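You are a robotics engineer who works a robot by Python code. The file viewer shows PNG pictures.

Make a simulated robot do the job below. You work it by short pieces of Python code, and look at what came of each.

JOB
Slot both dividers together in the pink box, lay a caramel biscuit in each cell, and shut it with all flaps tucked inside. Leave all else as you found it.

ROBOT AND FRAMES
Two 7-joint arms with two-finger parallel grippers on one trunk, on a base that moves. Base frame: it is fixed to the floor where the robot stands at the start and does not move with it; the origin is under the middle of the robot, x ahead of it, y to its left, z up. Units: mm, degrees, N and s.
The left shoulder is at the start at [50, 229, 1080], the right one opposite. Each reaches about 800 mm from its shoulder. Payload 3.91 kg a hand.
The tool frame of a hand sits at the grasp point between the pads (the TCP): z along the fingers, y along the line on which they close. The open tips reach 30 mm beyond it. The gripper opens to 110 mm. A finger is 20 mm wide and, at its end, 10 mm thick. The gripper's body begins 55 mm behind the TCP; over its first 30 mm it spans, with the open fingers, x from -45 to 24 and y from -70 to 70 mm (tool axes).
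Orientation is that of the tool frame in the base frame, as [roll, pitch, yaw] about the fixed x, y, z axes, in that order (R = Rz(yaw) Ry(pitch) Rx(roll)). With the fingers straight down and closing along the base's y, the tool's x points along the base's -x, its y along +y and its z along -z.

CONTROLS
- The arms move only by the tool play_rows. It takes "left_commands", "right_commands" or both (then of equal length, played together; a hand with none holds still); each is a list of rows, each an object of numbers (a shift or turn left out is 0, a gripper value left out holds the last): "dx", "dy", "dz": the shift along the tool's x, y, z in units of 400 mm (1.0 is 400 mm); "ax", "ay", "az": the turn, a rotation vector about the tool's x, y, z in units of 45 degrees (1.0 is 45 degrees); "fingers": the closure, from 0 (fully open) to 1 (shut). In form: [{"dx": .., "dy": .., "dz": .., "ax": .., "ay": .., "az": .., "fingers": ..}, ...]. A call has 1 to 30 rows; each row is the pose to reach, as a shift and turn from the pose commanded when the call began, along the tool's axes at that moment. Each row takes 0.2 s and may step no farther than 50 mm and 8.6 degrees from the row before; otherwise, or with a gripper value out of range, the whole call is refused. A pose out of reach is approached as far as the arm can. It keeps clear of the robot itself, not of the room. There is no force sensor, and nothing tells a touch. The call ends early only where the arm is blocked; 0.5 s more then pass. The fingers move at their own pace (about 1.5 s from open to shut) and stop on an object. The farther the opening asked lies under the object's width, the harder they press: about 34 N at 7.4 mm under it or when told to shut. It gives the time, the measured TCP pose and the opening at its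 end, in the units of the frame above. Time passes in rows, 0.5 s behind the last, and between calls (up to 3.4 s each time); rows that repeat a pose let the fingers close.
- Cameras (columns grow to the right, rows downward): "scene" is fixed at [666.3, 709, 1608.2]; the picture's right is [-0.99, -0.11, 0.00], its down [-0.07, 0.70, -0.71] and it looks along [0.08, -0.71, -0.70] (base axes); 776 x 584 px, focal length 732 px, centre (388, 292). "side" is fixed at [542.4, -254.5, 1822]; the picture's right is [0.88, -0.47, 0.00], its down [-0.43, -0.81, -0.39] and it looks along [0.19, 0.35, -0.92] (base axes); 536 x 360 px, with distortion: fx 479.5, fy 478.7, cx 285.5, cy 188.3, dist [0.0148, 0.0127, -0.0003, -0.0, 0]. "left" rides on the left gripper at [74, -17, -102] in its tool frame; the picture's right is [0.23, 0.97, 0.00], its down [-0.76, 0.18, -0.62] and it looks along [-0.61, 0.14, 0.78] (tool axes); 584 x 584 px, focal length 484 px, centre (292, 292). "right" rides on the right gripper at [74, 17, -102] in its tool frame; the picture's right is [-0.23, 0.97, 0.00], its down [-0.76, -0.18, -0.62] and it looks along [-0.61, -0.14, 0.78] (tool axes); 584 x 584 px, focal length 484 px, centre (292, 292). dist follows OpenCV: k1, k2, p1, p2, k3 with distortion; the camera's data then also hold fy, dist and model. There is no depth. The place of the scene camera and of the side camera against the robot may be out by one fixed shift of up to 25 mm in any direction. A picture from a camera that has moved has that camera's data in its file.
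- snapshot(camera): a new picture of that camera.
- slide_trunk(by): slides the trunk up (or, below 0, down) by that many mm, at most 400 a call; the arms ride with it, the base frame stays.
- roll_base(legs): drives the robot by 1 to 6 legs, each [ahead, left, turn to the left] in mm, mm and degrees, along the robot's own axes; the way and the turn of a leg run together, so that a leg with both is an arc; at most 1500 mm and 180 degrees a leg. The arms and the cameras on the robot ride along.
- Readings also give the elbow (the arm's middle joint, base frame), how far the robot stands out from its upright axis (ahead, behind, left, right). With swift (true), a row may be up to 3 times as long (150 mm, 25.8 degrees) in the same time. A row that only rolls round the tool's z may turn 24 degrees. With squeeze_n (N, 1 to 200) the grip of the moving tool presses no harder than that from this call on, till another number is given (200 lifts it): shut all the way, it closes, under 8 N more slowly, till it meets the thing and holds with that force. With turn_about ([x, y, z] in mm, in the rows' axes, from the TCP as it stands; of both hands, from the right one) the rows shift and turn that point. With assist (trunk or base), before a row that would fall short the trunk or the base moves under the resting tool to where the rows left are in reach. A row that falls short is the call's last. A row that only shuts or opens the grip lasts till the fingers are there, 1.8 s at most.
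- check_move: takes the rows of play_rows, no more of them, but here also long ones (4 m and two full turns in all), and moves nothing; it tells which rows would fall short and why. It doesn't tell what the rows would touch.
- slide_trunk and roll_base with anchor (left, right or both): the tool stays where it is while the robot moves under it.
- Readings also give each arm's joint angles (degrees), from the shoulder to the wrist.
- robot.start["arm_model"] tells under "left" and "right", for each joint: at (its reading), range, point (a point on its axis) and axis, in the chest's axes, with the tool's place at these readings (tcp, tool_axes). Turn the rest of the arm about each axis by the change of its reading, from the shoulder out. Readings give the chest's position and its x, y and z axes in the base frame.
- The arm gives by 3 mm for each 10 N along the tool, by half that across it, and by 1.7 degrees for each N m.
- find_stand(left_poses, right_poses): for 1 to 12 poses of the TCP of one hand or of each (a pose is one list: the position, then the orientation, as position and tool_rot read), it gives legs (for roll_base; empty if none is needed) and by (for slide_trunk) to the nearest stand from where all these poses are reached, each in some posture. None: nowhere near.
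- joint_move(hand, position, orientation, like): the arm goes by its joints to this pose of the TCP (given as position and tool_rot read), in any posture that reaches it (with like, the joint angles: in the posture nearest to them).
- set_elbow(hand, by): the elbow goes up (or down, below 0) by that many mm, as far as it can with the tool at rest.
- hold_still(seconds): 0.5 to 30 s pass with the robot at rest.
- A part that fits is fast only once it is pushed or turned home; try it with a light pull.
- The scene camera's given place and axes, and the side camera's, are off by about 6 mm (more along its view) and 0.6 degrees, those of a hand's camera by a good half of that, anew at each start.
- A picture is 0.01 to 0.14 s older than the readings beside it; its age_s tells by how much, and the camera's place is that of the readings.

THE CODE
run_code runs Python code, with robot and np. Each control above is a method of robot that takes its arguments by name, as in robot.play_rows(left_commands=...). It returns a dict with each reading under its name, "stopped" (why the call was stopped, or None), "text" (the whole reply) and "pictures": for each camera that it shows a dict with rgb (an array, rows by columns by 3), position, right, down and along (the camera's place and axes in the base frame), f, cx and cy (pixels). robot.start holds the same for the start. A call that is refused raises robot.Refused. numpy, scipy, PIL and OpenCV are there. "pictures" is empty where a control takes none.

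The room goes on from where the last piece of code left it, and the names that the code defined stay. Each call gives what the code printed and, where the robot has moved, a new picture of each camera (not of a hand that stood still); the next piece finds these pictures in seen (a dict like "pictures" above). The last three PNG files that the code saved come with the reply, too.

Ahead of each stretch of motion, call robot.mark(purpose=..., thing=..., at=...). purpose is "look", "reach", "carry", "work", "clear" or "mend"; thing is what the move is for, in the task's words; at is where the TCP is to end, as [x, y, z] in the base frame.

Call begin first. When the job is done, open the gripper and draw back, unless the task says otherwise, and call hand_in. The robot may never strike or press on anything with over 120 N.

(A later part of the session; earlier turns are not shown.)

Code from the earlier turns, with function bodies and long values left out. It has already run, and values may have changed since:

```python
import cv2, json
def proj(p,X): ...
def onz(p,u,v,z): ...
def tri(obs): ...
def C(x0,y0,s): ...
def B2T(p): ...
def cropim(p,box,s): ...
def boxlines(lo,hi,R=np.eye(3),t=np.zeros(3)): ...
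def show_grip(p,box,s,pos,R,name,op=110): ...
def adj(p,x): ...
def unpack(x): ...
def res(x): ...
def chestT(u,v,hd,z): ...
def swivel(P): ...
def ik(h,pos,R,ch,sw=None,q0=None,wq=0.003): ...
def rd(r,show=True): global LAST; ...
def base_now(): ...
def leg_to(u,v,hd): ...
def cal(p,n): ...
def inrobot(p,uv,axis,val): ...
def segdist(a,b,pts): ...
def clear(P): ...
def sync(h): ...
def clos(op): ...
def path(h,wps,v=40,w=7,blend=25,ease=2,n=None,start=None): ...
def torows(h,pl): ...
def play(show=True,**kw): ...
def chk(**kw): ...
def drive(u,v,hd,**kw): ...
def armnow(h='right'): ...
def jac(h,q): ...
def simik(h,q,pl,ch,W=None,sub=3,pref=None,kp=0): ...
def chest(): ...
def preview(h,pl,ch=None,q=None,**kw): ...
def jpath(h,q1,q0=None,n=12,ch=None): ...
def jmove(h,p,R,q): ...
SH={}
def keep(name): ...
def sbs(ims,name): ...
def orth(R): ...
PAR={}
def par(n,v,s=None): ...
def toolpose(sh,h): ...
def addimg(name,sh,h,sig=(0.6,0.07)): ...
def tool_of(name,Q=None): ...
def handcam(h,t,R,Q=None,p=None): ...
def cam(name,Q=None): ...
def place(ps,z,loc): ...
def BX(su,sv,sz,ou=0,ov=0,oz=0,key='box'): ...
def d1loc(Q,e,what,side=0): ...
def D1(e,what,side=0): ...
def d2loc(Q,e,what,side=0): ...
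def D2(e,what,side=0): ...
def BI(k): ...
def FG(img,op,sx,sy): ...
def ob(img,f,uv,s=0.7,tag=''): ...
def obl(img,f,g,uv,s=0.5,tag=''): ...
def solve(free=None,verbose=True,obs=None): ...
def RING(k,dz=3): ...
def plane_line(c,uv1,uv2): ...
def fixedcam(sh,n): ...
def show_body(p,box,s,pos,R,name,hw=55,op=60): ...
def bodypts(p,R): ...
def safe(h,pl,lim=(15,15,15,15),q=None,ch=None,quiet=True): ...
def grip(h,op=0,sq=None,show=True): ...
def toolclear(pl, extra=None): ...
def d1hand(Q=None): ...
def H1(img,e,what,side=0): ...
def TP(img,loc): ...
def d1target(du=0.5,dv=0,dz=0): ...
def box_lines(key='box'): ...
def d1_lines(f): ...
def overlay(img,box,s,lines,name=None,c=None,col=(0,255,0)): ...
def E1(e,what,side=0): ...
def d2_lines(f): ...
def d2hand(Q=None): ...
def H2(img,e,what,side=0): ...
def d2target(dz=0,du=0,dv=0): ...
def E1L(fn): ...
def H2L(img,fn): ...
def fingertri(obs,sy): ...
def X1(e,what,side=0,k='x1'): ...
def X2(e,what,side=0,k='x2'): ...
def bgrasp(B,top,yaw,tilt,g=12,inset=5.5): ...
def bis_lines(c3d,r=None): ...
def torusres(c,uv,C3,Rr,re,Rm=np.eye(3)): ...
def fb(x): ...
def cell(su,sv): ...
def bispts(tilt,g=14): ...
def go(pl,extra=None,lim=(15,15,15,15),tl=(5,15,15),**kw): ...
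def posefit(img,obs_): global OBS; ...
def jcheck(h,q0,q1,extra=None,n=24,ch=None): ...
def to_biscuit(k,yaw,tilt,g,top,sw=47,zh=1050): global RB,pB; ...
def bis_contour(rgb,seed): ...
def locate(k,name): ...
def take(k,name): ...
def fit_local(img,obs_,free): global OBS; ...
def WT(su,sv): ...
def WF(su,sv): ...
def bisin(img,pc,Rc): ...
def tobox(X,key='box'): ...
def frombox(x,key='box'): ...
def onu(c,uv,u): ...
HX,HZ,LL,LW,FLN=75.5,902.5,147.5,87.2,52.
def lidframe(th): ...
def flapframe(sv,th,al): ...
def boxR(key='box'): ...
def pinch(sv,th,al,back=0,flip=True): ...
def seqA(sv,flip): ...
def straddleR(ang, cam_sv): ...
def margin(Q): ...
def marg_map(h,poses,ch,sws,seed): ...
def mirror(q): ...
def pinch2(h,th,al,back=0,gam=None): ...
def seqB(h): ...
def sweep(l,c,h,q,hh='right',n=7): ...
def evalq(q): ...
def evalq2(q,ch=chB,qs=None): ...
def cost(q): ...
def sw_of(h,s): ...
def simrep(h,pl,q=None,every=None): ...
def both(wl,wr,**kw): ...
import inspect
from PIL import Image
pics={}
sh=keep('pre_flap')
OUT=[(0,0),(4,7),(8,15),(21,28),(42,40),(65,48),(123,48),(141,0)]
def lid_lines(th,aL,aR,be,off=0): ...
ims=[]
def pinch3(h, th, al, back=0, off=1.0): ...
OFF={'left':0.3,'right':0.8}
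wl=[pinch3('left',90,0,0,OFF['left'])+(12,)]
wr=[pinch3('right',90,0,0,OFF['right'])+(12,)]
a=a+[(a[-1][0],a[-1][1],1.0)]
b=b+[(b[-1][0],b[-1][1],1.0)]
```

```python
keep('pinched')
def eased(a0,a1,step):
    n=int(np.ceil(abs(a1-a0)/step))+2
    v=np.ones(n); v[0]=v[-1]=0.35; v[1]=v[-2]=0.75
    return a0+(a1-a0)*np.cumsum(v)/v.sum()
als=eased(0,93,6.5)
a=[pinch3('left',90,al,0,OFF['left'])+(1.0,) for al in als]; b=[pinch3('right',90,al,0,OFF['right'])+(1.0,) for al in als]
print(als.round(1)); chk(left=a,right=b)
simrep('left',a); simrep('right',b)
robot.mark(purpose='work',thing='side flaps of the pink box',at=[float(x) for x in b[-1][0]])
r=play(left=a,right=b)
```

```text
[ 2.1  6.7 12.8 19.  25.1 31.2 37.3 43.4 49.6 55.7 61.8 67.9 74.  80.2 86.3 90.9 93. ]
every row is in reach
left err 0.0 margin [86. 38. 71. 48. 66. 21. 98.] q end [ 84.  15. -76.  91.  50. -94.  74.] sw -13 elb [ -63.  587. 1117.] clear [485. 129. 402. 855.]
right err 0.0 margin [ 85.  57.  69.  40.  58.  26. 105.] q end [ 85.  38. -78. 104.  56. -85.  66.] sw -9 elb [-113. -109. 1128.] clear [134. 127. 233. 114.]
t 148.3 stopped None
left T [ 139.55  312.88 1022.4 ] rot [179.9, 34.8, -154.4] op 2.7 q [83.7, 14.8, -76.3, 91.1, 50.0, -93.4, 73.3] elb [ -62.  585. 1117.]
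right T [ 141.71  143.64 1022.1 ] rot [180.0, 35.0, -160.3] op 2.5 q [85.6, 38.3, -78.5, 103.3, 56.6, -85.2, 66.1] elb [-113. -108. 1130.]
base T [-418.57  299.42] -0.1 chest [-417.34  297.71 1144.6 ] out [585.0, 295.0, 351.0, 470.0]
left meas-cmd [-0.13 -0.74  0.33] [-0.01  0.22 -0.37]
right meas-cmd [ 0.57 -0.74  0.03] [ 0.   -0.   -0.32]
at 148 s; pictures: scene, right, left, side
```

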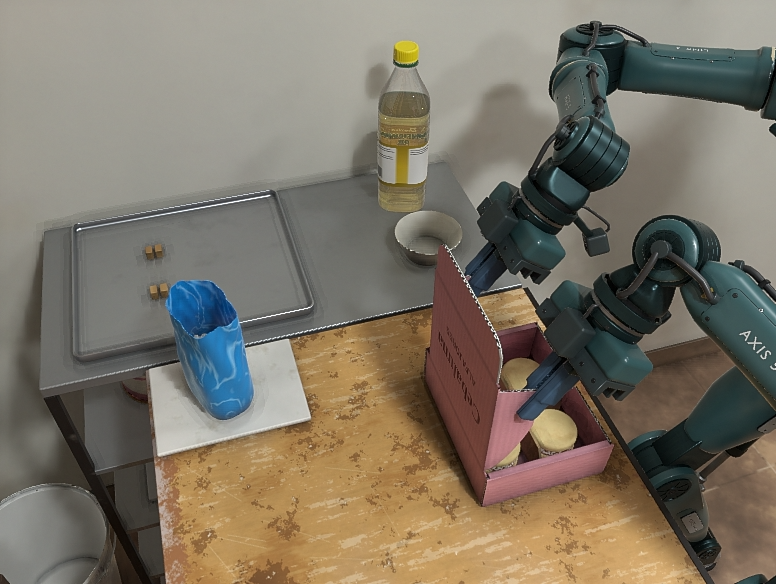

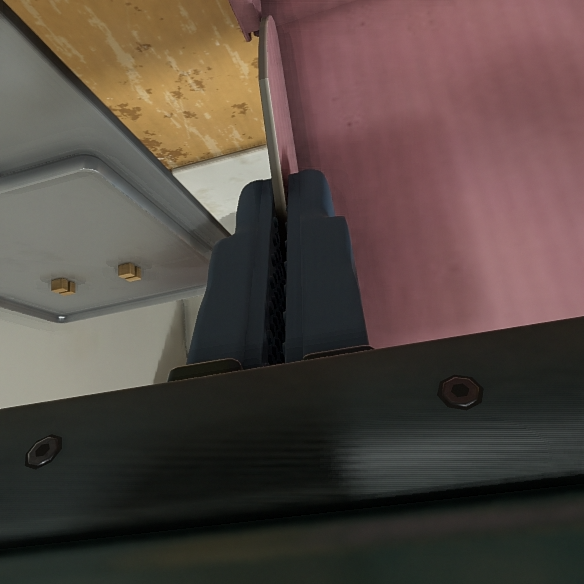

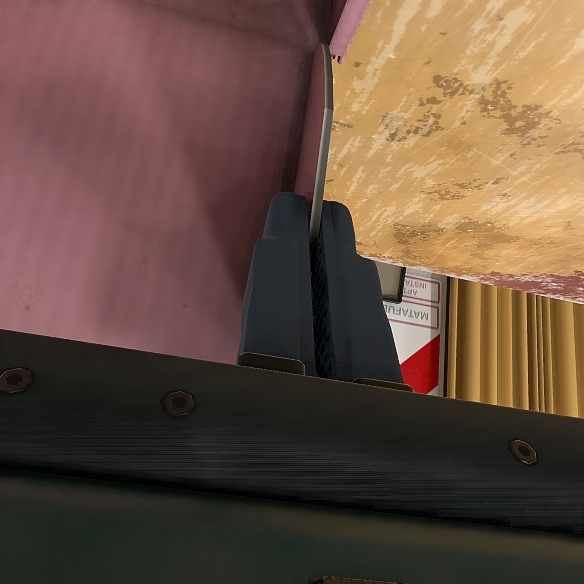

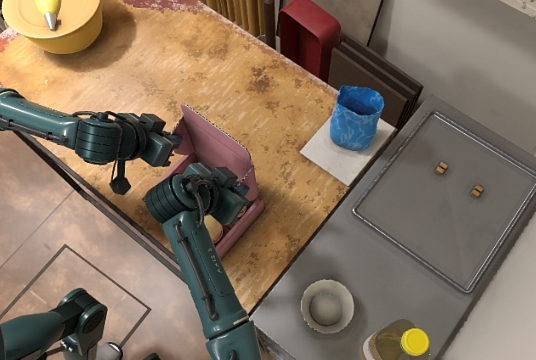

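```python
sh=keep('folded')
def outer_lines(z0=840.2,z1=901.4):
    X=[(-77,-99),(77,-99),(77,99),(-77,99)]
    L=[[frombox([x,y,z]) for x,y in X+X[:1]] for z in(z0,z1)]+[[frombox([x,y,z0]),frombox([x,y,z1])] for x,y in X]
    return [np.array(l) for l in L]
ims=[]
for nm,al in(('pre_flap',0),('folded',93)):
    c=fixedcam(SH[nm],'scene')
    ims.append(overlay(None,(400,230,640,520),3.5,outer_lines()+lid_lines(90,al,al,0),c=c))
Image.fromarray(np.hstack(ims)).save('a.png')
ims=[]
for nm,al in(('pre_flap',0),('folded',93)):
    c=fixedcam(SH[nm],'scene')
    ims.append(cropim(c,(400,230,640,520),3.5))
Image.fromarray(np.hstack(ims)).save('b.png')
ims=[]
for h in('left','right'):
    addimg('fo_'+h,sh,h)
    ims.append(overlay('fo_'+h,(200,0,400,250),4,box_lines()+outer_lines()+lid_lines(90,93,93,0)))
Image.fromarray(np.hstack(ims)).save('c.png')
```

```text
at 148 s; pictures: a.png, b.png, c.png
```

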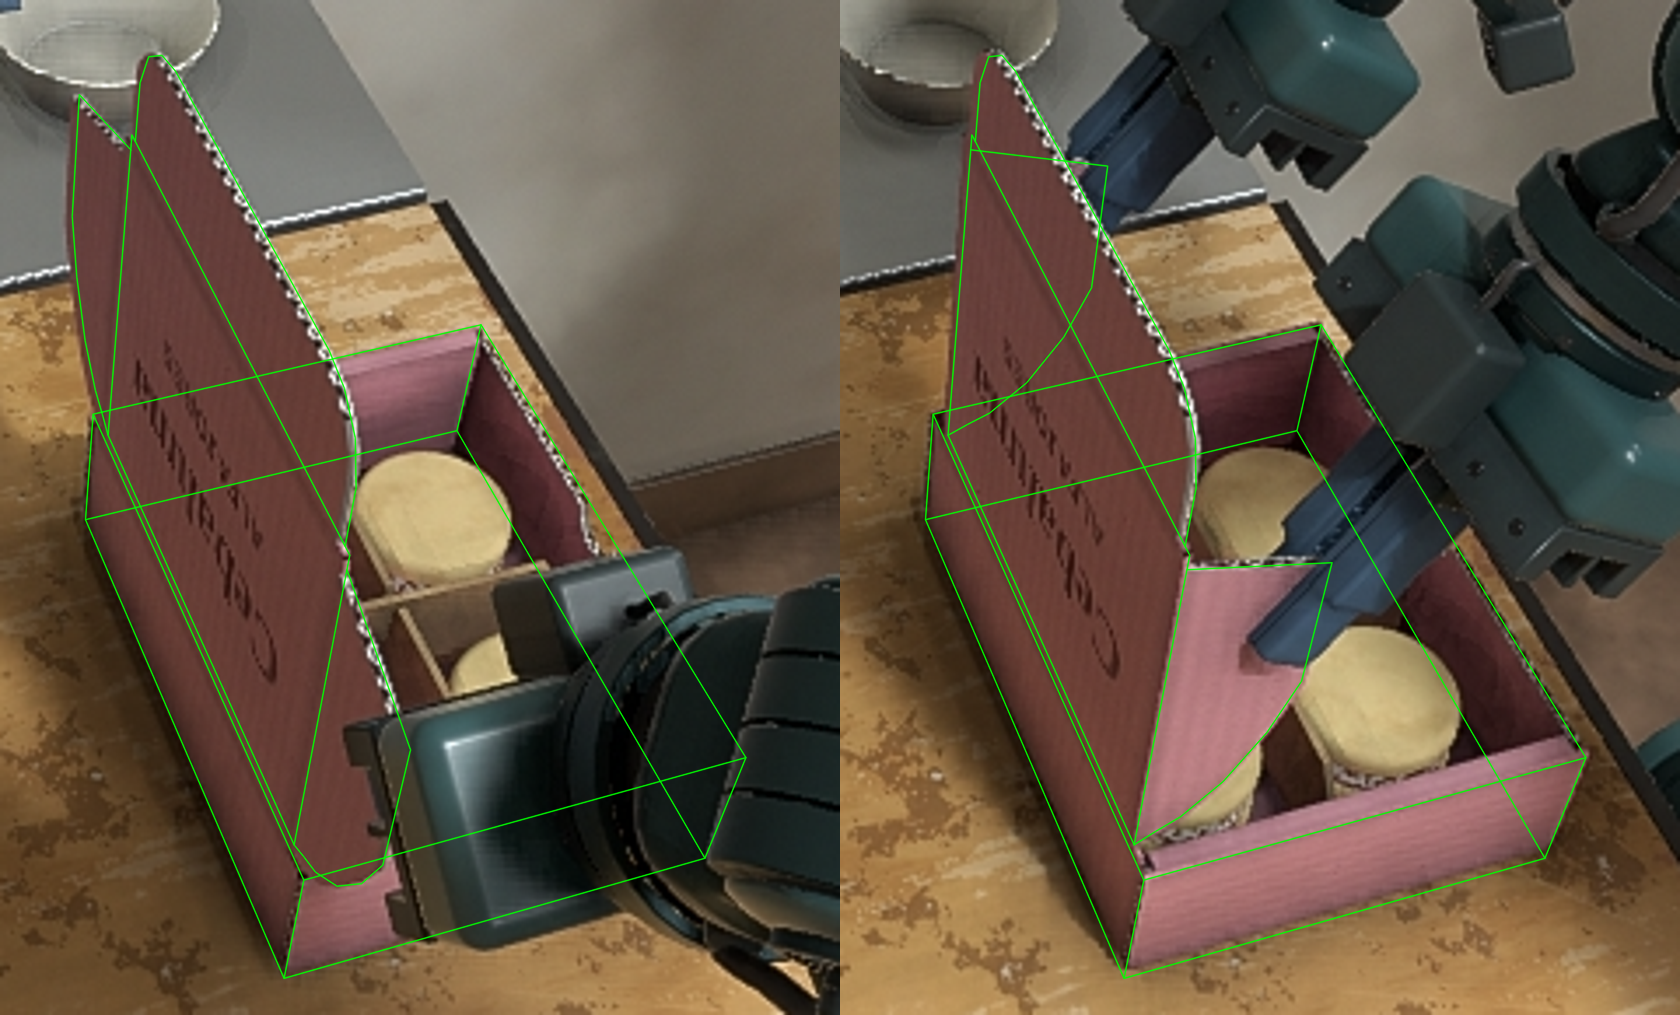

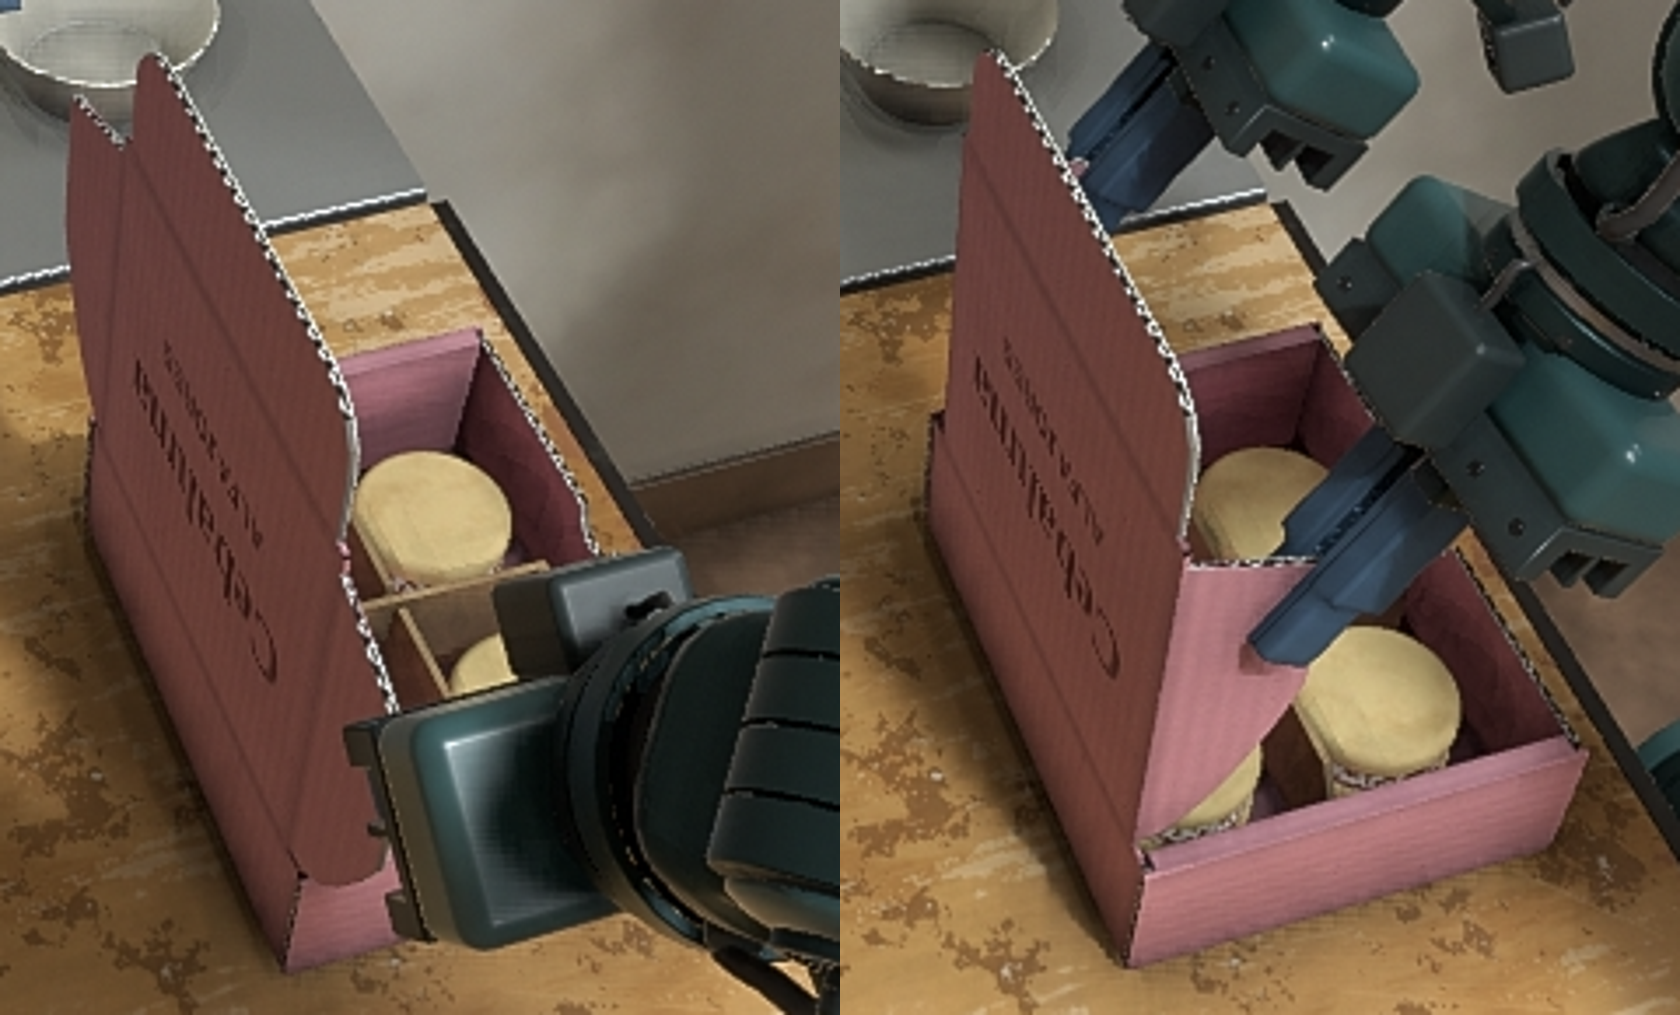

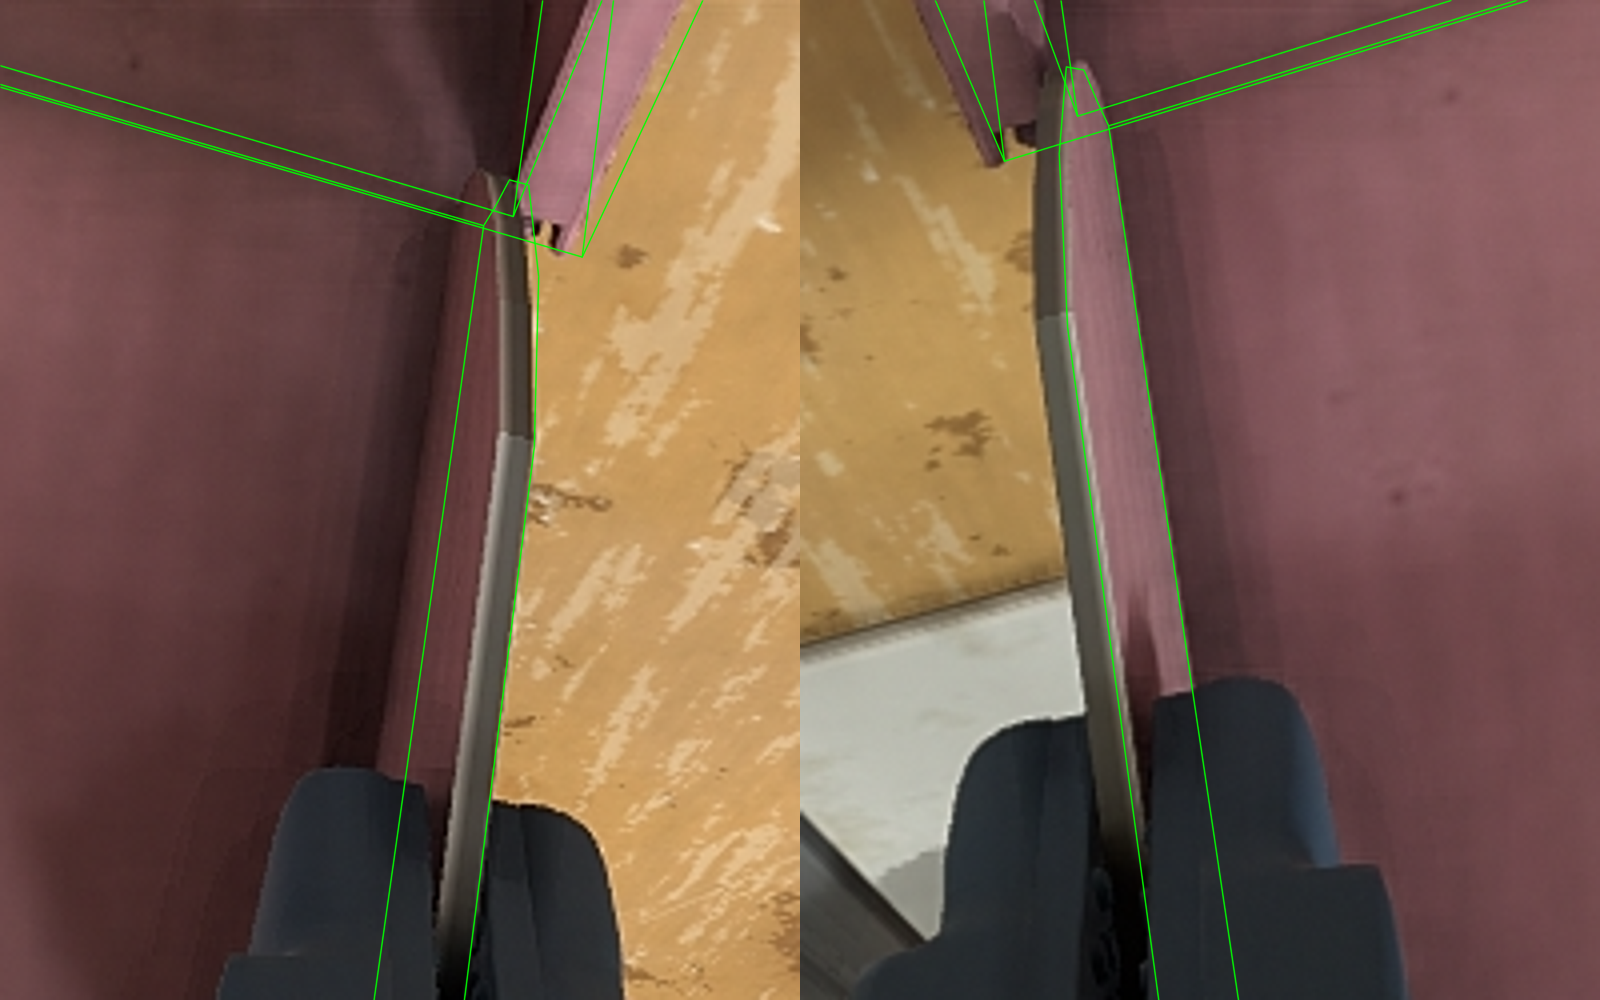

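```python
def pinch4(h,th,al,back=0):
    p,R=pinch2(h,th,al,back); return p+boxR()@np.array([OFF[h],0,0]),R
ths=eased(90,36,4.5)
a=[pinch4('left',t,93)+(1.0,) for t in ths]; b=[pinch4('right',t,93)+(1.0,) for t in ths]
print(ths.round(1)); chk(left=a,right=b)
simrep('left',a); simrep('right',b)
for h,pl,sy in(('left',a,-18),('right',b,18)):
    p,R,f=pl[-1]; print(h,B2T(p),B2T(p+R@np.array([81,sy,-111])))
```

```text
[88.5 85.1 80.7 76.3 71.9 67.4 63.  58.6 54.1 49.7 45.3 40.9 37.5 36. ]
every row is in reach
left err 0.0 margin [ 87.  38.  35.  29. 116.  11.  61.] q end [  71.   15. -112.  109.  -22. -104.  111.] sw 0 elb [ -82.  587. 1036.] clear [485. 134. 409. 855.]
right err 0.0 margin [ 85.  62.  46.  16. 109.  29.  65.] q end [  59.   45. -101.  122.  -37.  -86.  107.] sw -4 elb [-169. -136. 1022.] clear [159. 132. 361. 123.]
left [ 63.2  313.19 933.03] [-48.4  287.78 854.89]
right [ 64.66 143.95 933.03] [-47.22 168.1  854.89]
at 148 s; pictures: scene, side
```

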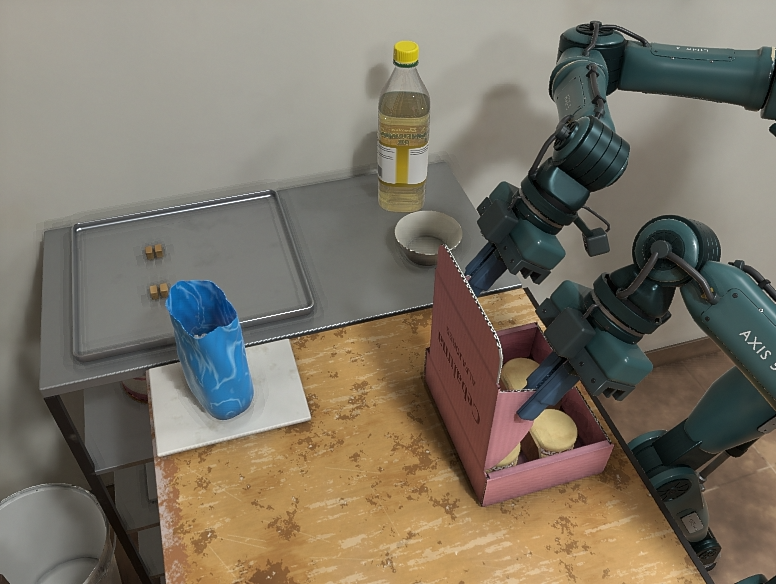

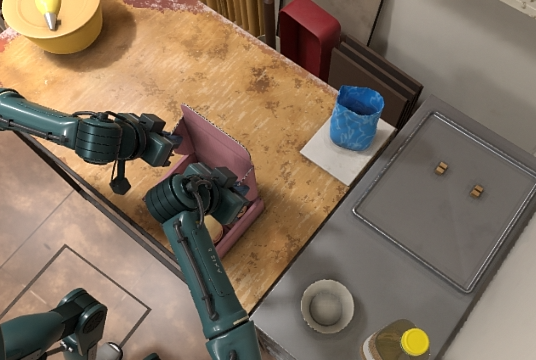

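```python
robot.mark(purpose='work',thing='lid of the pink box',at=[float(x) for x in b[-1][0]])
r=play(left=a,right=b)
```

```text
t 151.6 stopped None
left T [ 63.58 313.44 933.7 ] rot [-118.0, 87.3, -93.0] op 2.7 q [70.8, 14.3, -112.4, 108.8, -21.7, -103.9, 111.3] elb [ -80.  585. 1040.]
right T [ 65.88 144.79 933.1 ] rot [110.5, 87.2, 131.9] op 2.5 q [58.7, 44.8, -100.7, 122.0, -37.5, -85.2, 106.8] elb [-170. -137. 1023.]
base T [-418.54  299.52] -0.1 chest [-417.65  297.74 1146.6 ] out [513.0, 295.0, 348.0, 497.0]
left meas-cmd [0.39 0.25 0.67] [-0.06  0.23  0.23]
right meas-cmd [1.22 0.84 0.07] [0.2  0.02 0.12]
at 152 s; pictures: scene, right, left, side
```

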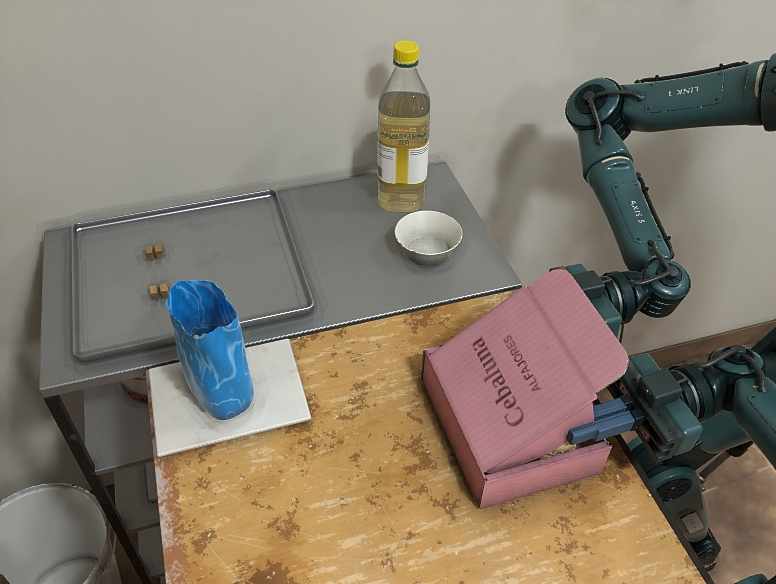

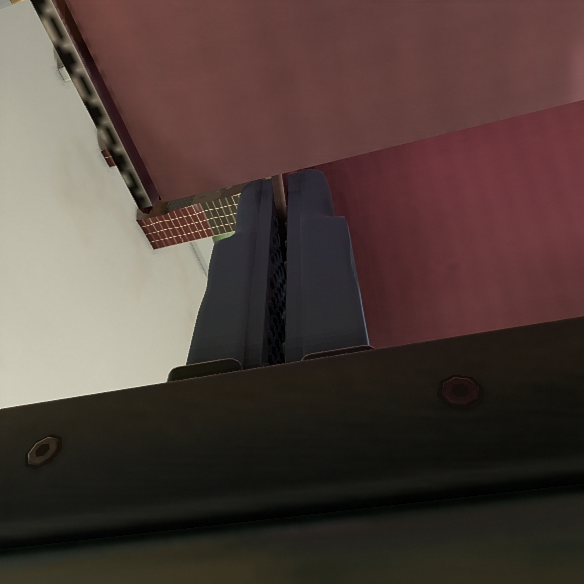

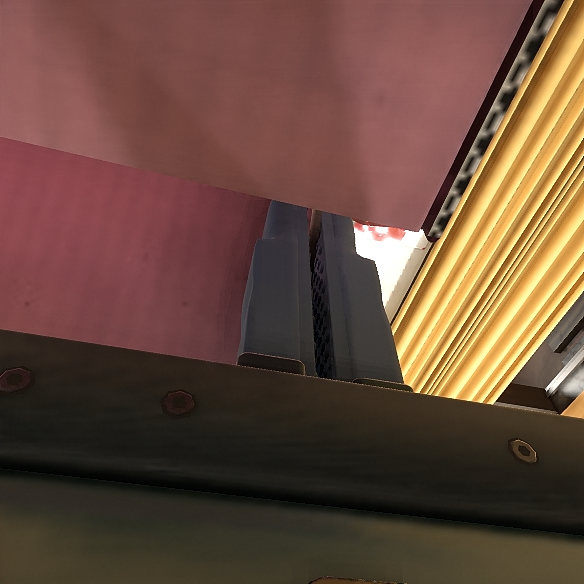

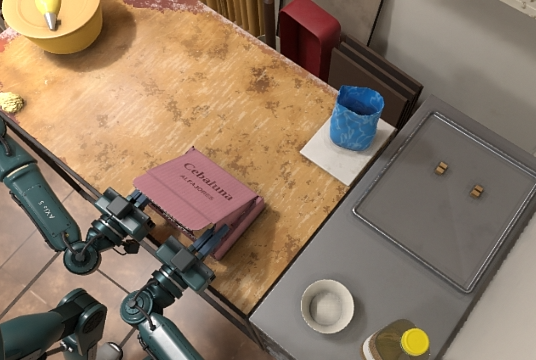

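```python
sh=keep('swung')
c=fixedcam(sh,'scene'); B=(410,250,700,520)
Image.fromarray(np.hstack([overlay(None,B,3,outer_lines()+lid_lines(36,93,93,0),c=c),cropim(c,B,3)])).save('a.png')
c=fixedcam(sh,'side'); B=(110,135,280,285)
Image.fromarray(np.hstack([overlay(None,B,5,outer_lines()+lid_lines(36,93,93,0),c=c),cropim(c,B,5)])).save('b.png')
c=fixedcam(sh,'scene'); B=(470,390,630,515)
Image.fromarray(cropim(c,B,8)).save('c.png')
```

```text
at 152 s; pictures: a.png, b.png, c.png
```

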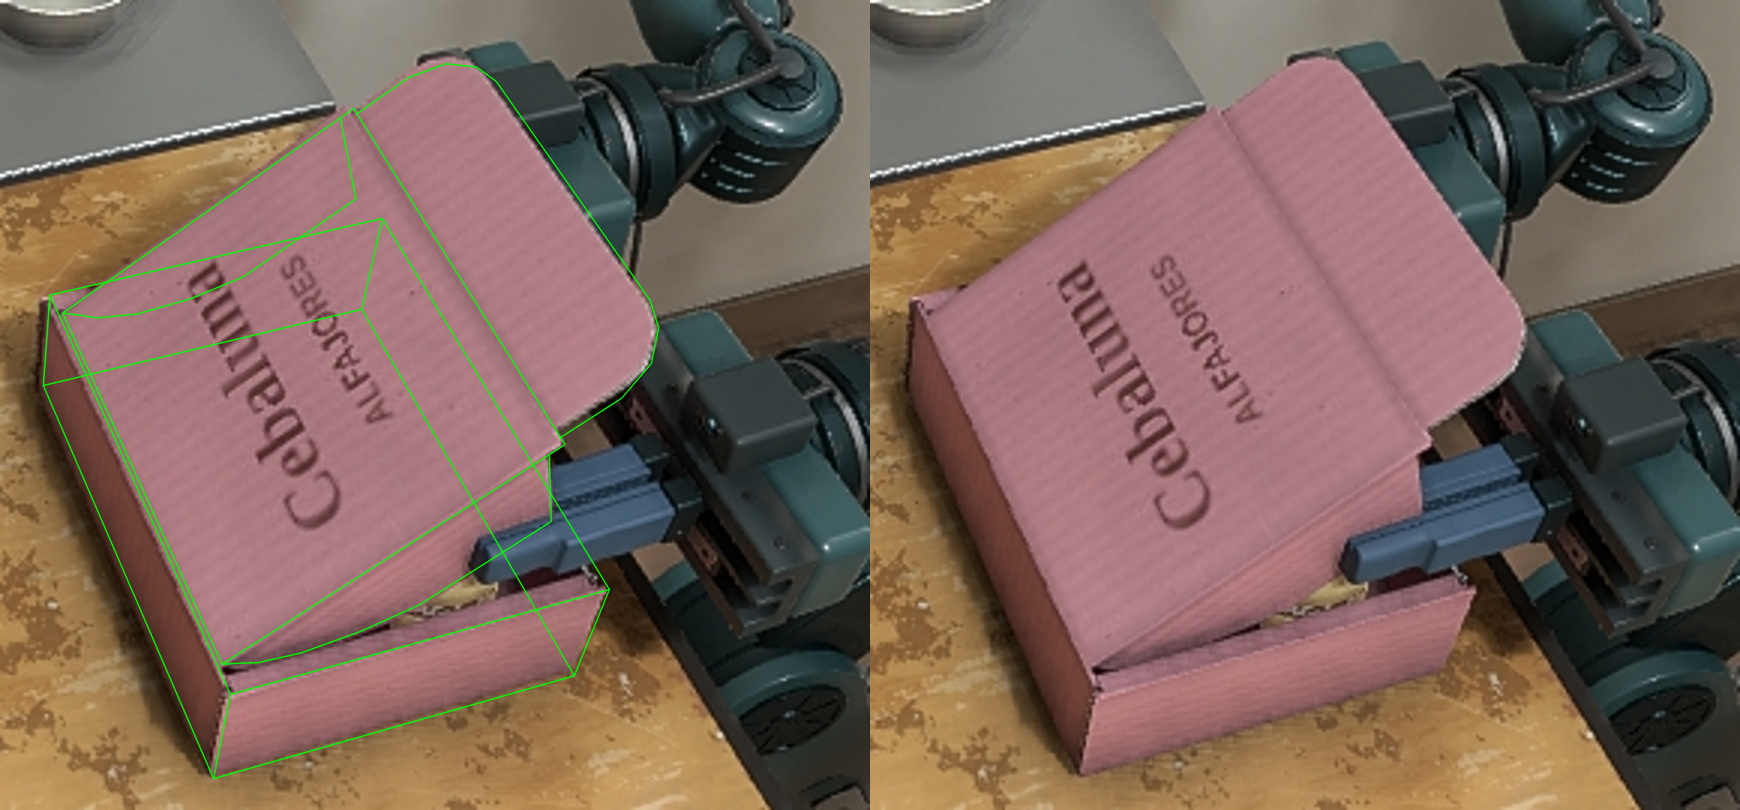

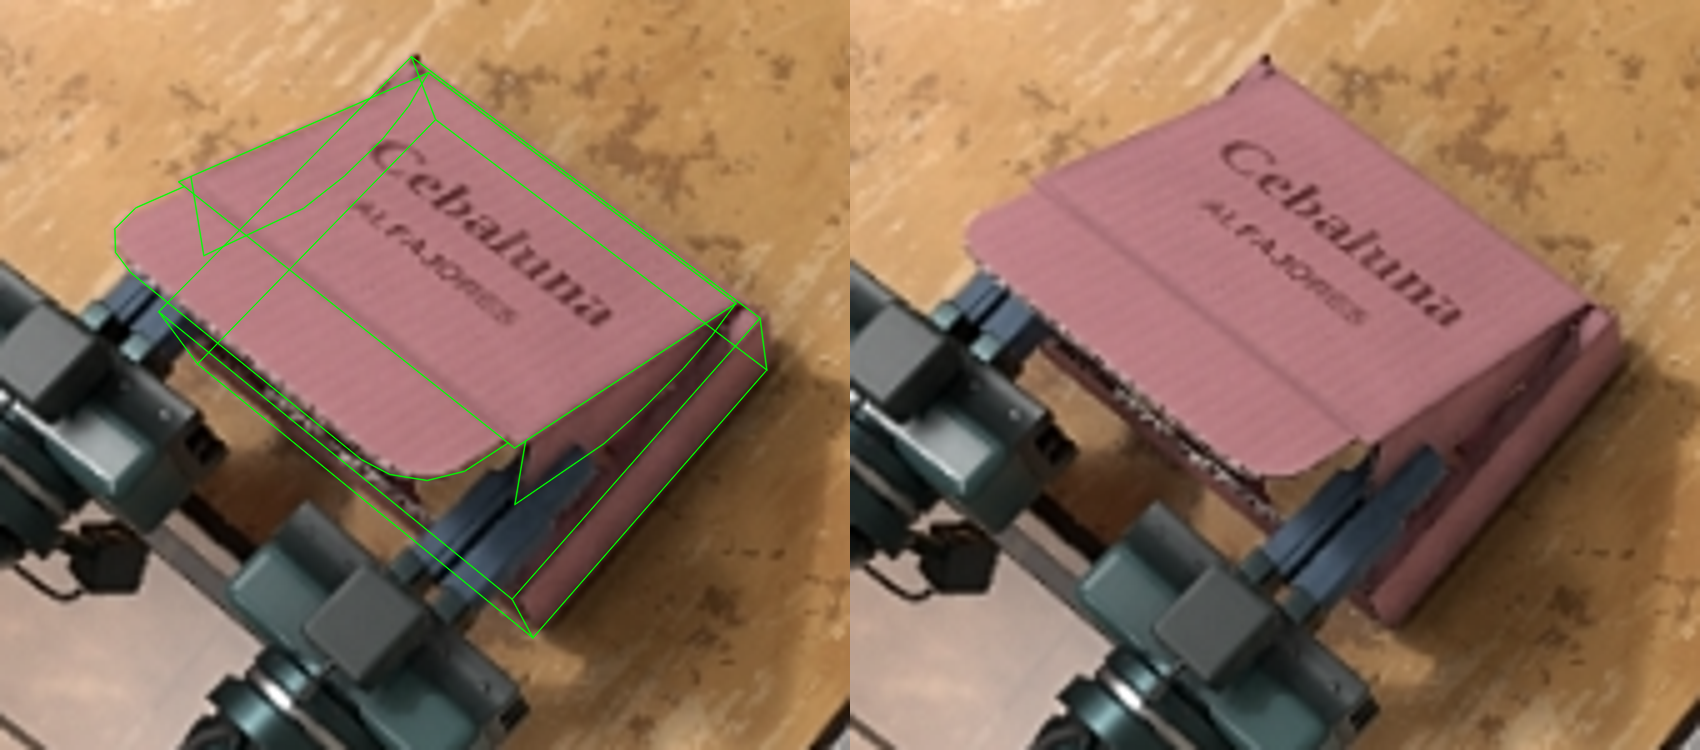

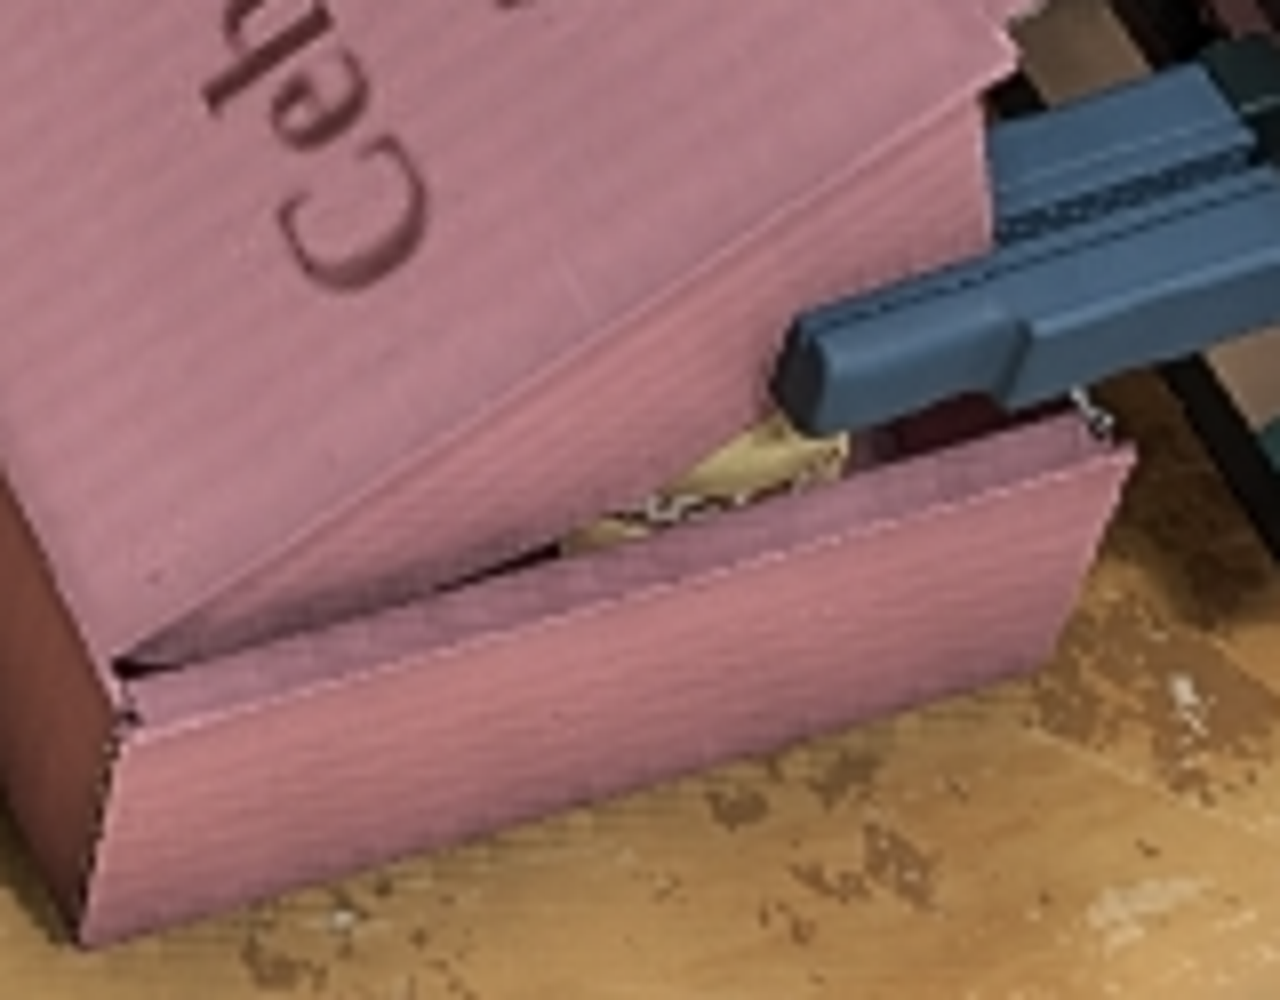

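```python
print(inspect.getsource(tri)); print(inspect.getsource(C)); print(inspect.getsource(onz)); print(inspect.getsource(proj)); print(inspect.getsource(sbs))
print([k for k in SH])
sc=fixedcam(SH['swung'],'scene'); sd=fixedcam(SH['swung'],'side')
# shift of the box's left wall between an earlier picture and now
def reg(a,b,box,mode=cv2.MOTION_TRANSLATION):
    A=cv2.cvtColor(a['rgb'],cv2.COLOR_RGB2LAB)[box[1]:box[3],box[0]:box[2],2].astype(np.float32); Bm=cv2.cvtColor(b['rgb'],cv2.COLOR_RGB2LAB)[box[1]:box[3],box[0]:box[2],2].astype(np.float32)
    W=np.eye(2,3,dtype=np.float32); cc,W=cv2.findTransformECC(A,Bm,W,mode,(3,200,1e-6),None,3); return round(cc,3),W[:,2].round(2)
ref=pics['scene']
for box in[(468,488,500,514),(592,452,616,480),(416,365,432,392)]:
    print(box,reg(ref,sc,box))
for X in([77,99,840.2],[-77,99,840.2],[77,-99,840.2]):
    p=frombox(X); print(X,proj(sc,np.array([p])),[ (proj(sc,np.array([frombox(np.array(X)+d)]))-proj(sc,np.array([p]))).round(2) for d in np.eye(3)])
Image.fromarray(np.hstack([cropim(ref,(470,430,620,515),6),cropim(sc,(470,430,620,515),6)])).save('a.png')
```

```text
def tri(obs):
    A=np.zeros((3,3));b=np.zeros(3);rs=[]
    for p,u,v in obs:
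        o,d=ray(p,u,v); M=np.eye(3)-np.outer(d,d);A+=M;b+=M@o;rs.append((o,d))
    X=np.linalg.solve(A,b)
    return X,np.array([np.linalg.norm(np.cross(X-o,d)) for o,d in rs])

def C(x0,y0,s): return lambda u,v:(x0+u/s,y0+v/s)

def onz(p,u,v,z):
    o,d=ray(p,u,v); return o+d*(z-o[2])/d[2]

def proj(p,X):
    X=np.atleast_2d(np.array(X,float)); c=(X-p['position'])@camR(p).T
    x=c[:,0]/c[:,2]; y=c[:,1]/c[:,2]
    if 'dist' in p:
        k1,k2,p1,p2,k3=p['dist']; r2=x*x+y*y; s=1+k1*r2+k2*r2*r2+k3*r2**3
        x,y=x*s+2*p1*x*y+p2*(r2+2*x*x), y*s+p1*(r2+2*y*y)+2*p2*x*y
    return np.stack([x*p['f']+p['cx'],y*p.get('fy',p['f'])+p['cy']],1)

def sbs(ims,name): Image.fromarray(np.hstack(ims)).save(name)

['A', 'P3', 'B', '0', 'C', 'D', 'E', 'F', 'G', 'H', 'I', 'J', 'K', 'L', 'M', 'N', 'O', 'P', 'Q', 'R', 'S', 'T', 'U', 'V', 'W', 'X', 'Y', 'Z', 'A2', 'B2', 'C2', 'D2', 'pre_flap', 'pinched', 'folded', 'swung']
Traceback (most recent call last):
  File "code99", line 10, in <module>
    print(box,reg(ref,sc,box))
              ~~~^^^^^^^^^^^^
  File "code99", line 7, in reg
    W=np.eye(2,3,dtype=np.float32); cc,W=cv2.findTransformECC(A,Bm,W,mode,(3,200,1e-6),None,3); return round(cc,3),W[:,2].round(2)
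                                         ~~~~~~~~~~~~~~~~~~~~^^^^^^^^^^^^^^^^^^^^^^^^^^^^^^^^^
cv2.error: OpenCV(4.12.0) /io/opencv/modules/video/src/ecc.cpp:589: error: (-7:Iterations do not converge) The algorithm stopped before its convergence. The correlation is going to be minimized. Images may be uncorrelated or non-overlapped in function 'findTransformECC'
at 152 s; pictures: none, as the robot has not moved
```

```python
for box in[(468,488,500,514),(592,452,616,480),(416,365,432,392)]:
    try: print(box,reg(ref,sc,box))
    except Exception as e: print(box,'fail')
for X in([77,99,840.2],[-77,99,840.2],[77,-99,840.2]):
    p=frombox(X); print(X,proj(sc,np.array([p])),[ (proj(sc,np.array([frombox(np.array(X)+d)]))-proj(sc,np.array([p]))).round(2) for d in np.eye(3)])
Image.fromarray(np.vstack([cropim(ref,(470,430,620,515),8),cropim(sc,(470,430,620,515),8)])).save('a.png')
refs=pics['side']
Image.fromarray(np.hstack([cropim(fixedcam(SH['pinched'],'side'),(130,135,280,275),6),cropim(sd,(130,135,280,275),6)])).save('b.png')
Image.fromarray(cropim(sc,(500,260,640,420),7)).save('c.png')
```

```text
(468, 488, 500, 514) fail
(592, 452, 616, 480) fail
(416, 365, 432, 392) fail
[77, 99, 840.2] [[481.02 509.4 ]] [array([[-0.81,  0.23]]), array([[0.33, 0.77]]), array([[ 0.09, -0.44]])]
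[-77, 99, 840.2] [[601.27 475.08]] [array([[-0.75,  0.21]]), array([[0.41, 0.71]]), array([[ 0.18, -0.45]])]
[77, -99, 840.2] [[424.29 378.35]] [array([[-0.71,  0.17]]), array([[0.25, 0.57]]), array([[ 0.03, -0.47]])]
at 152 s; pictures: a.png, b.png, c.png
```

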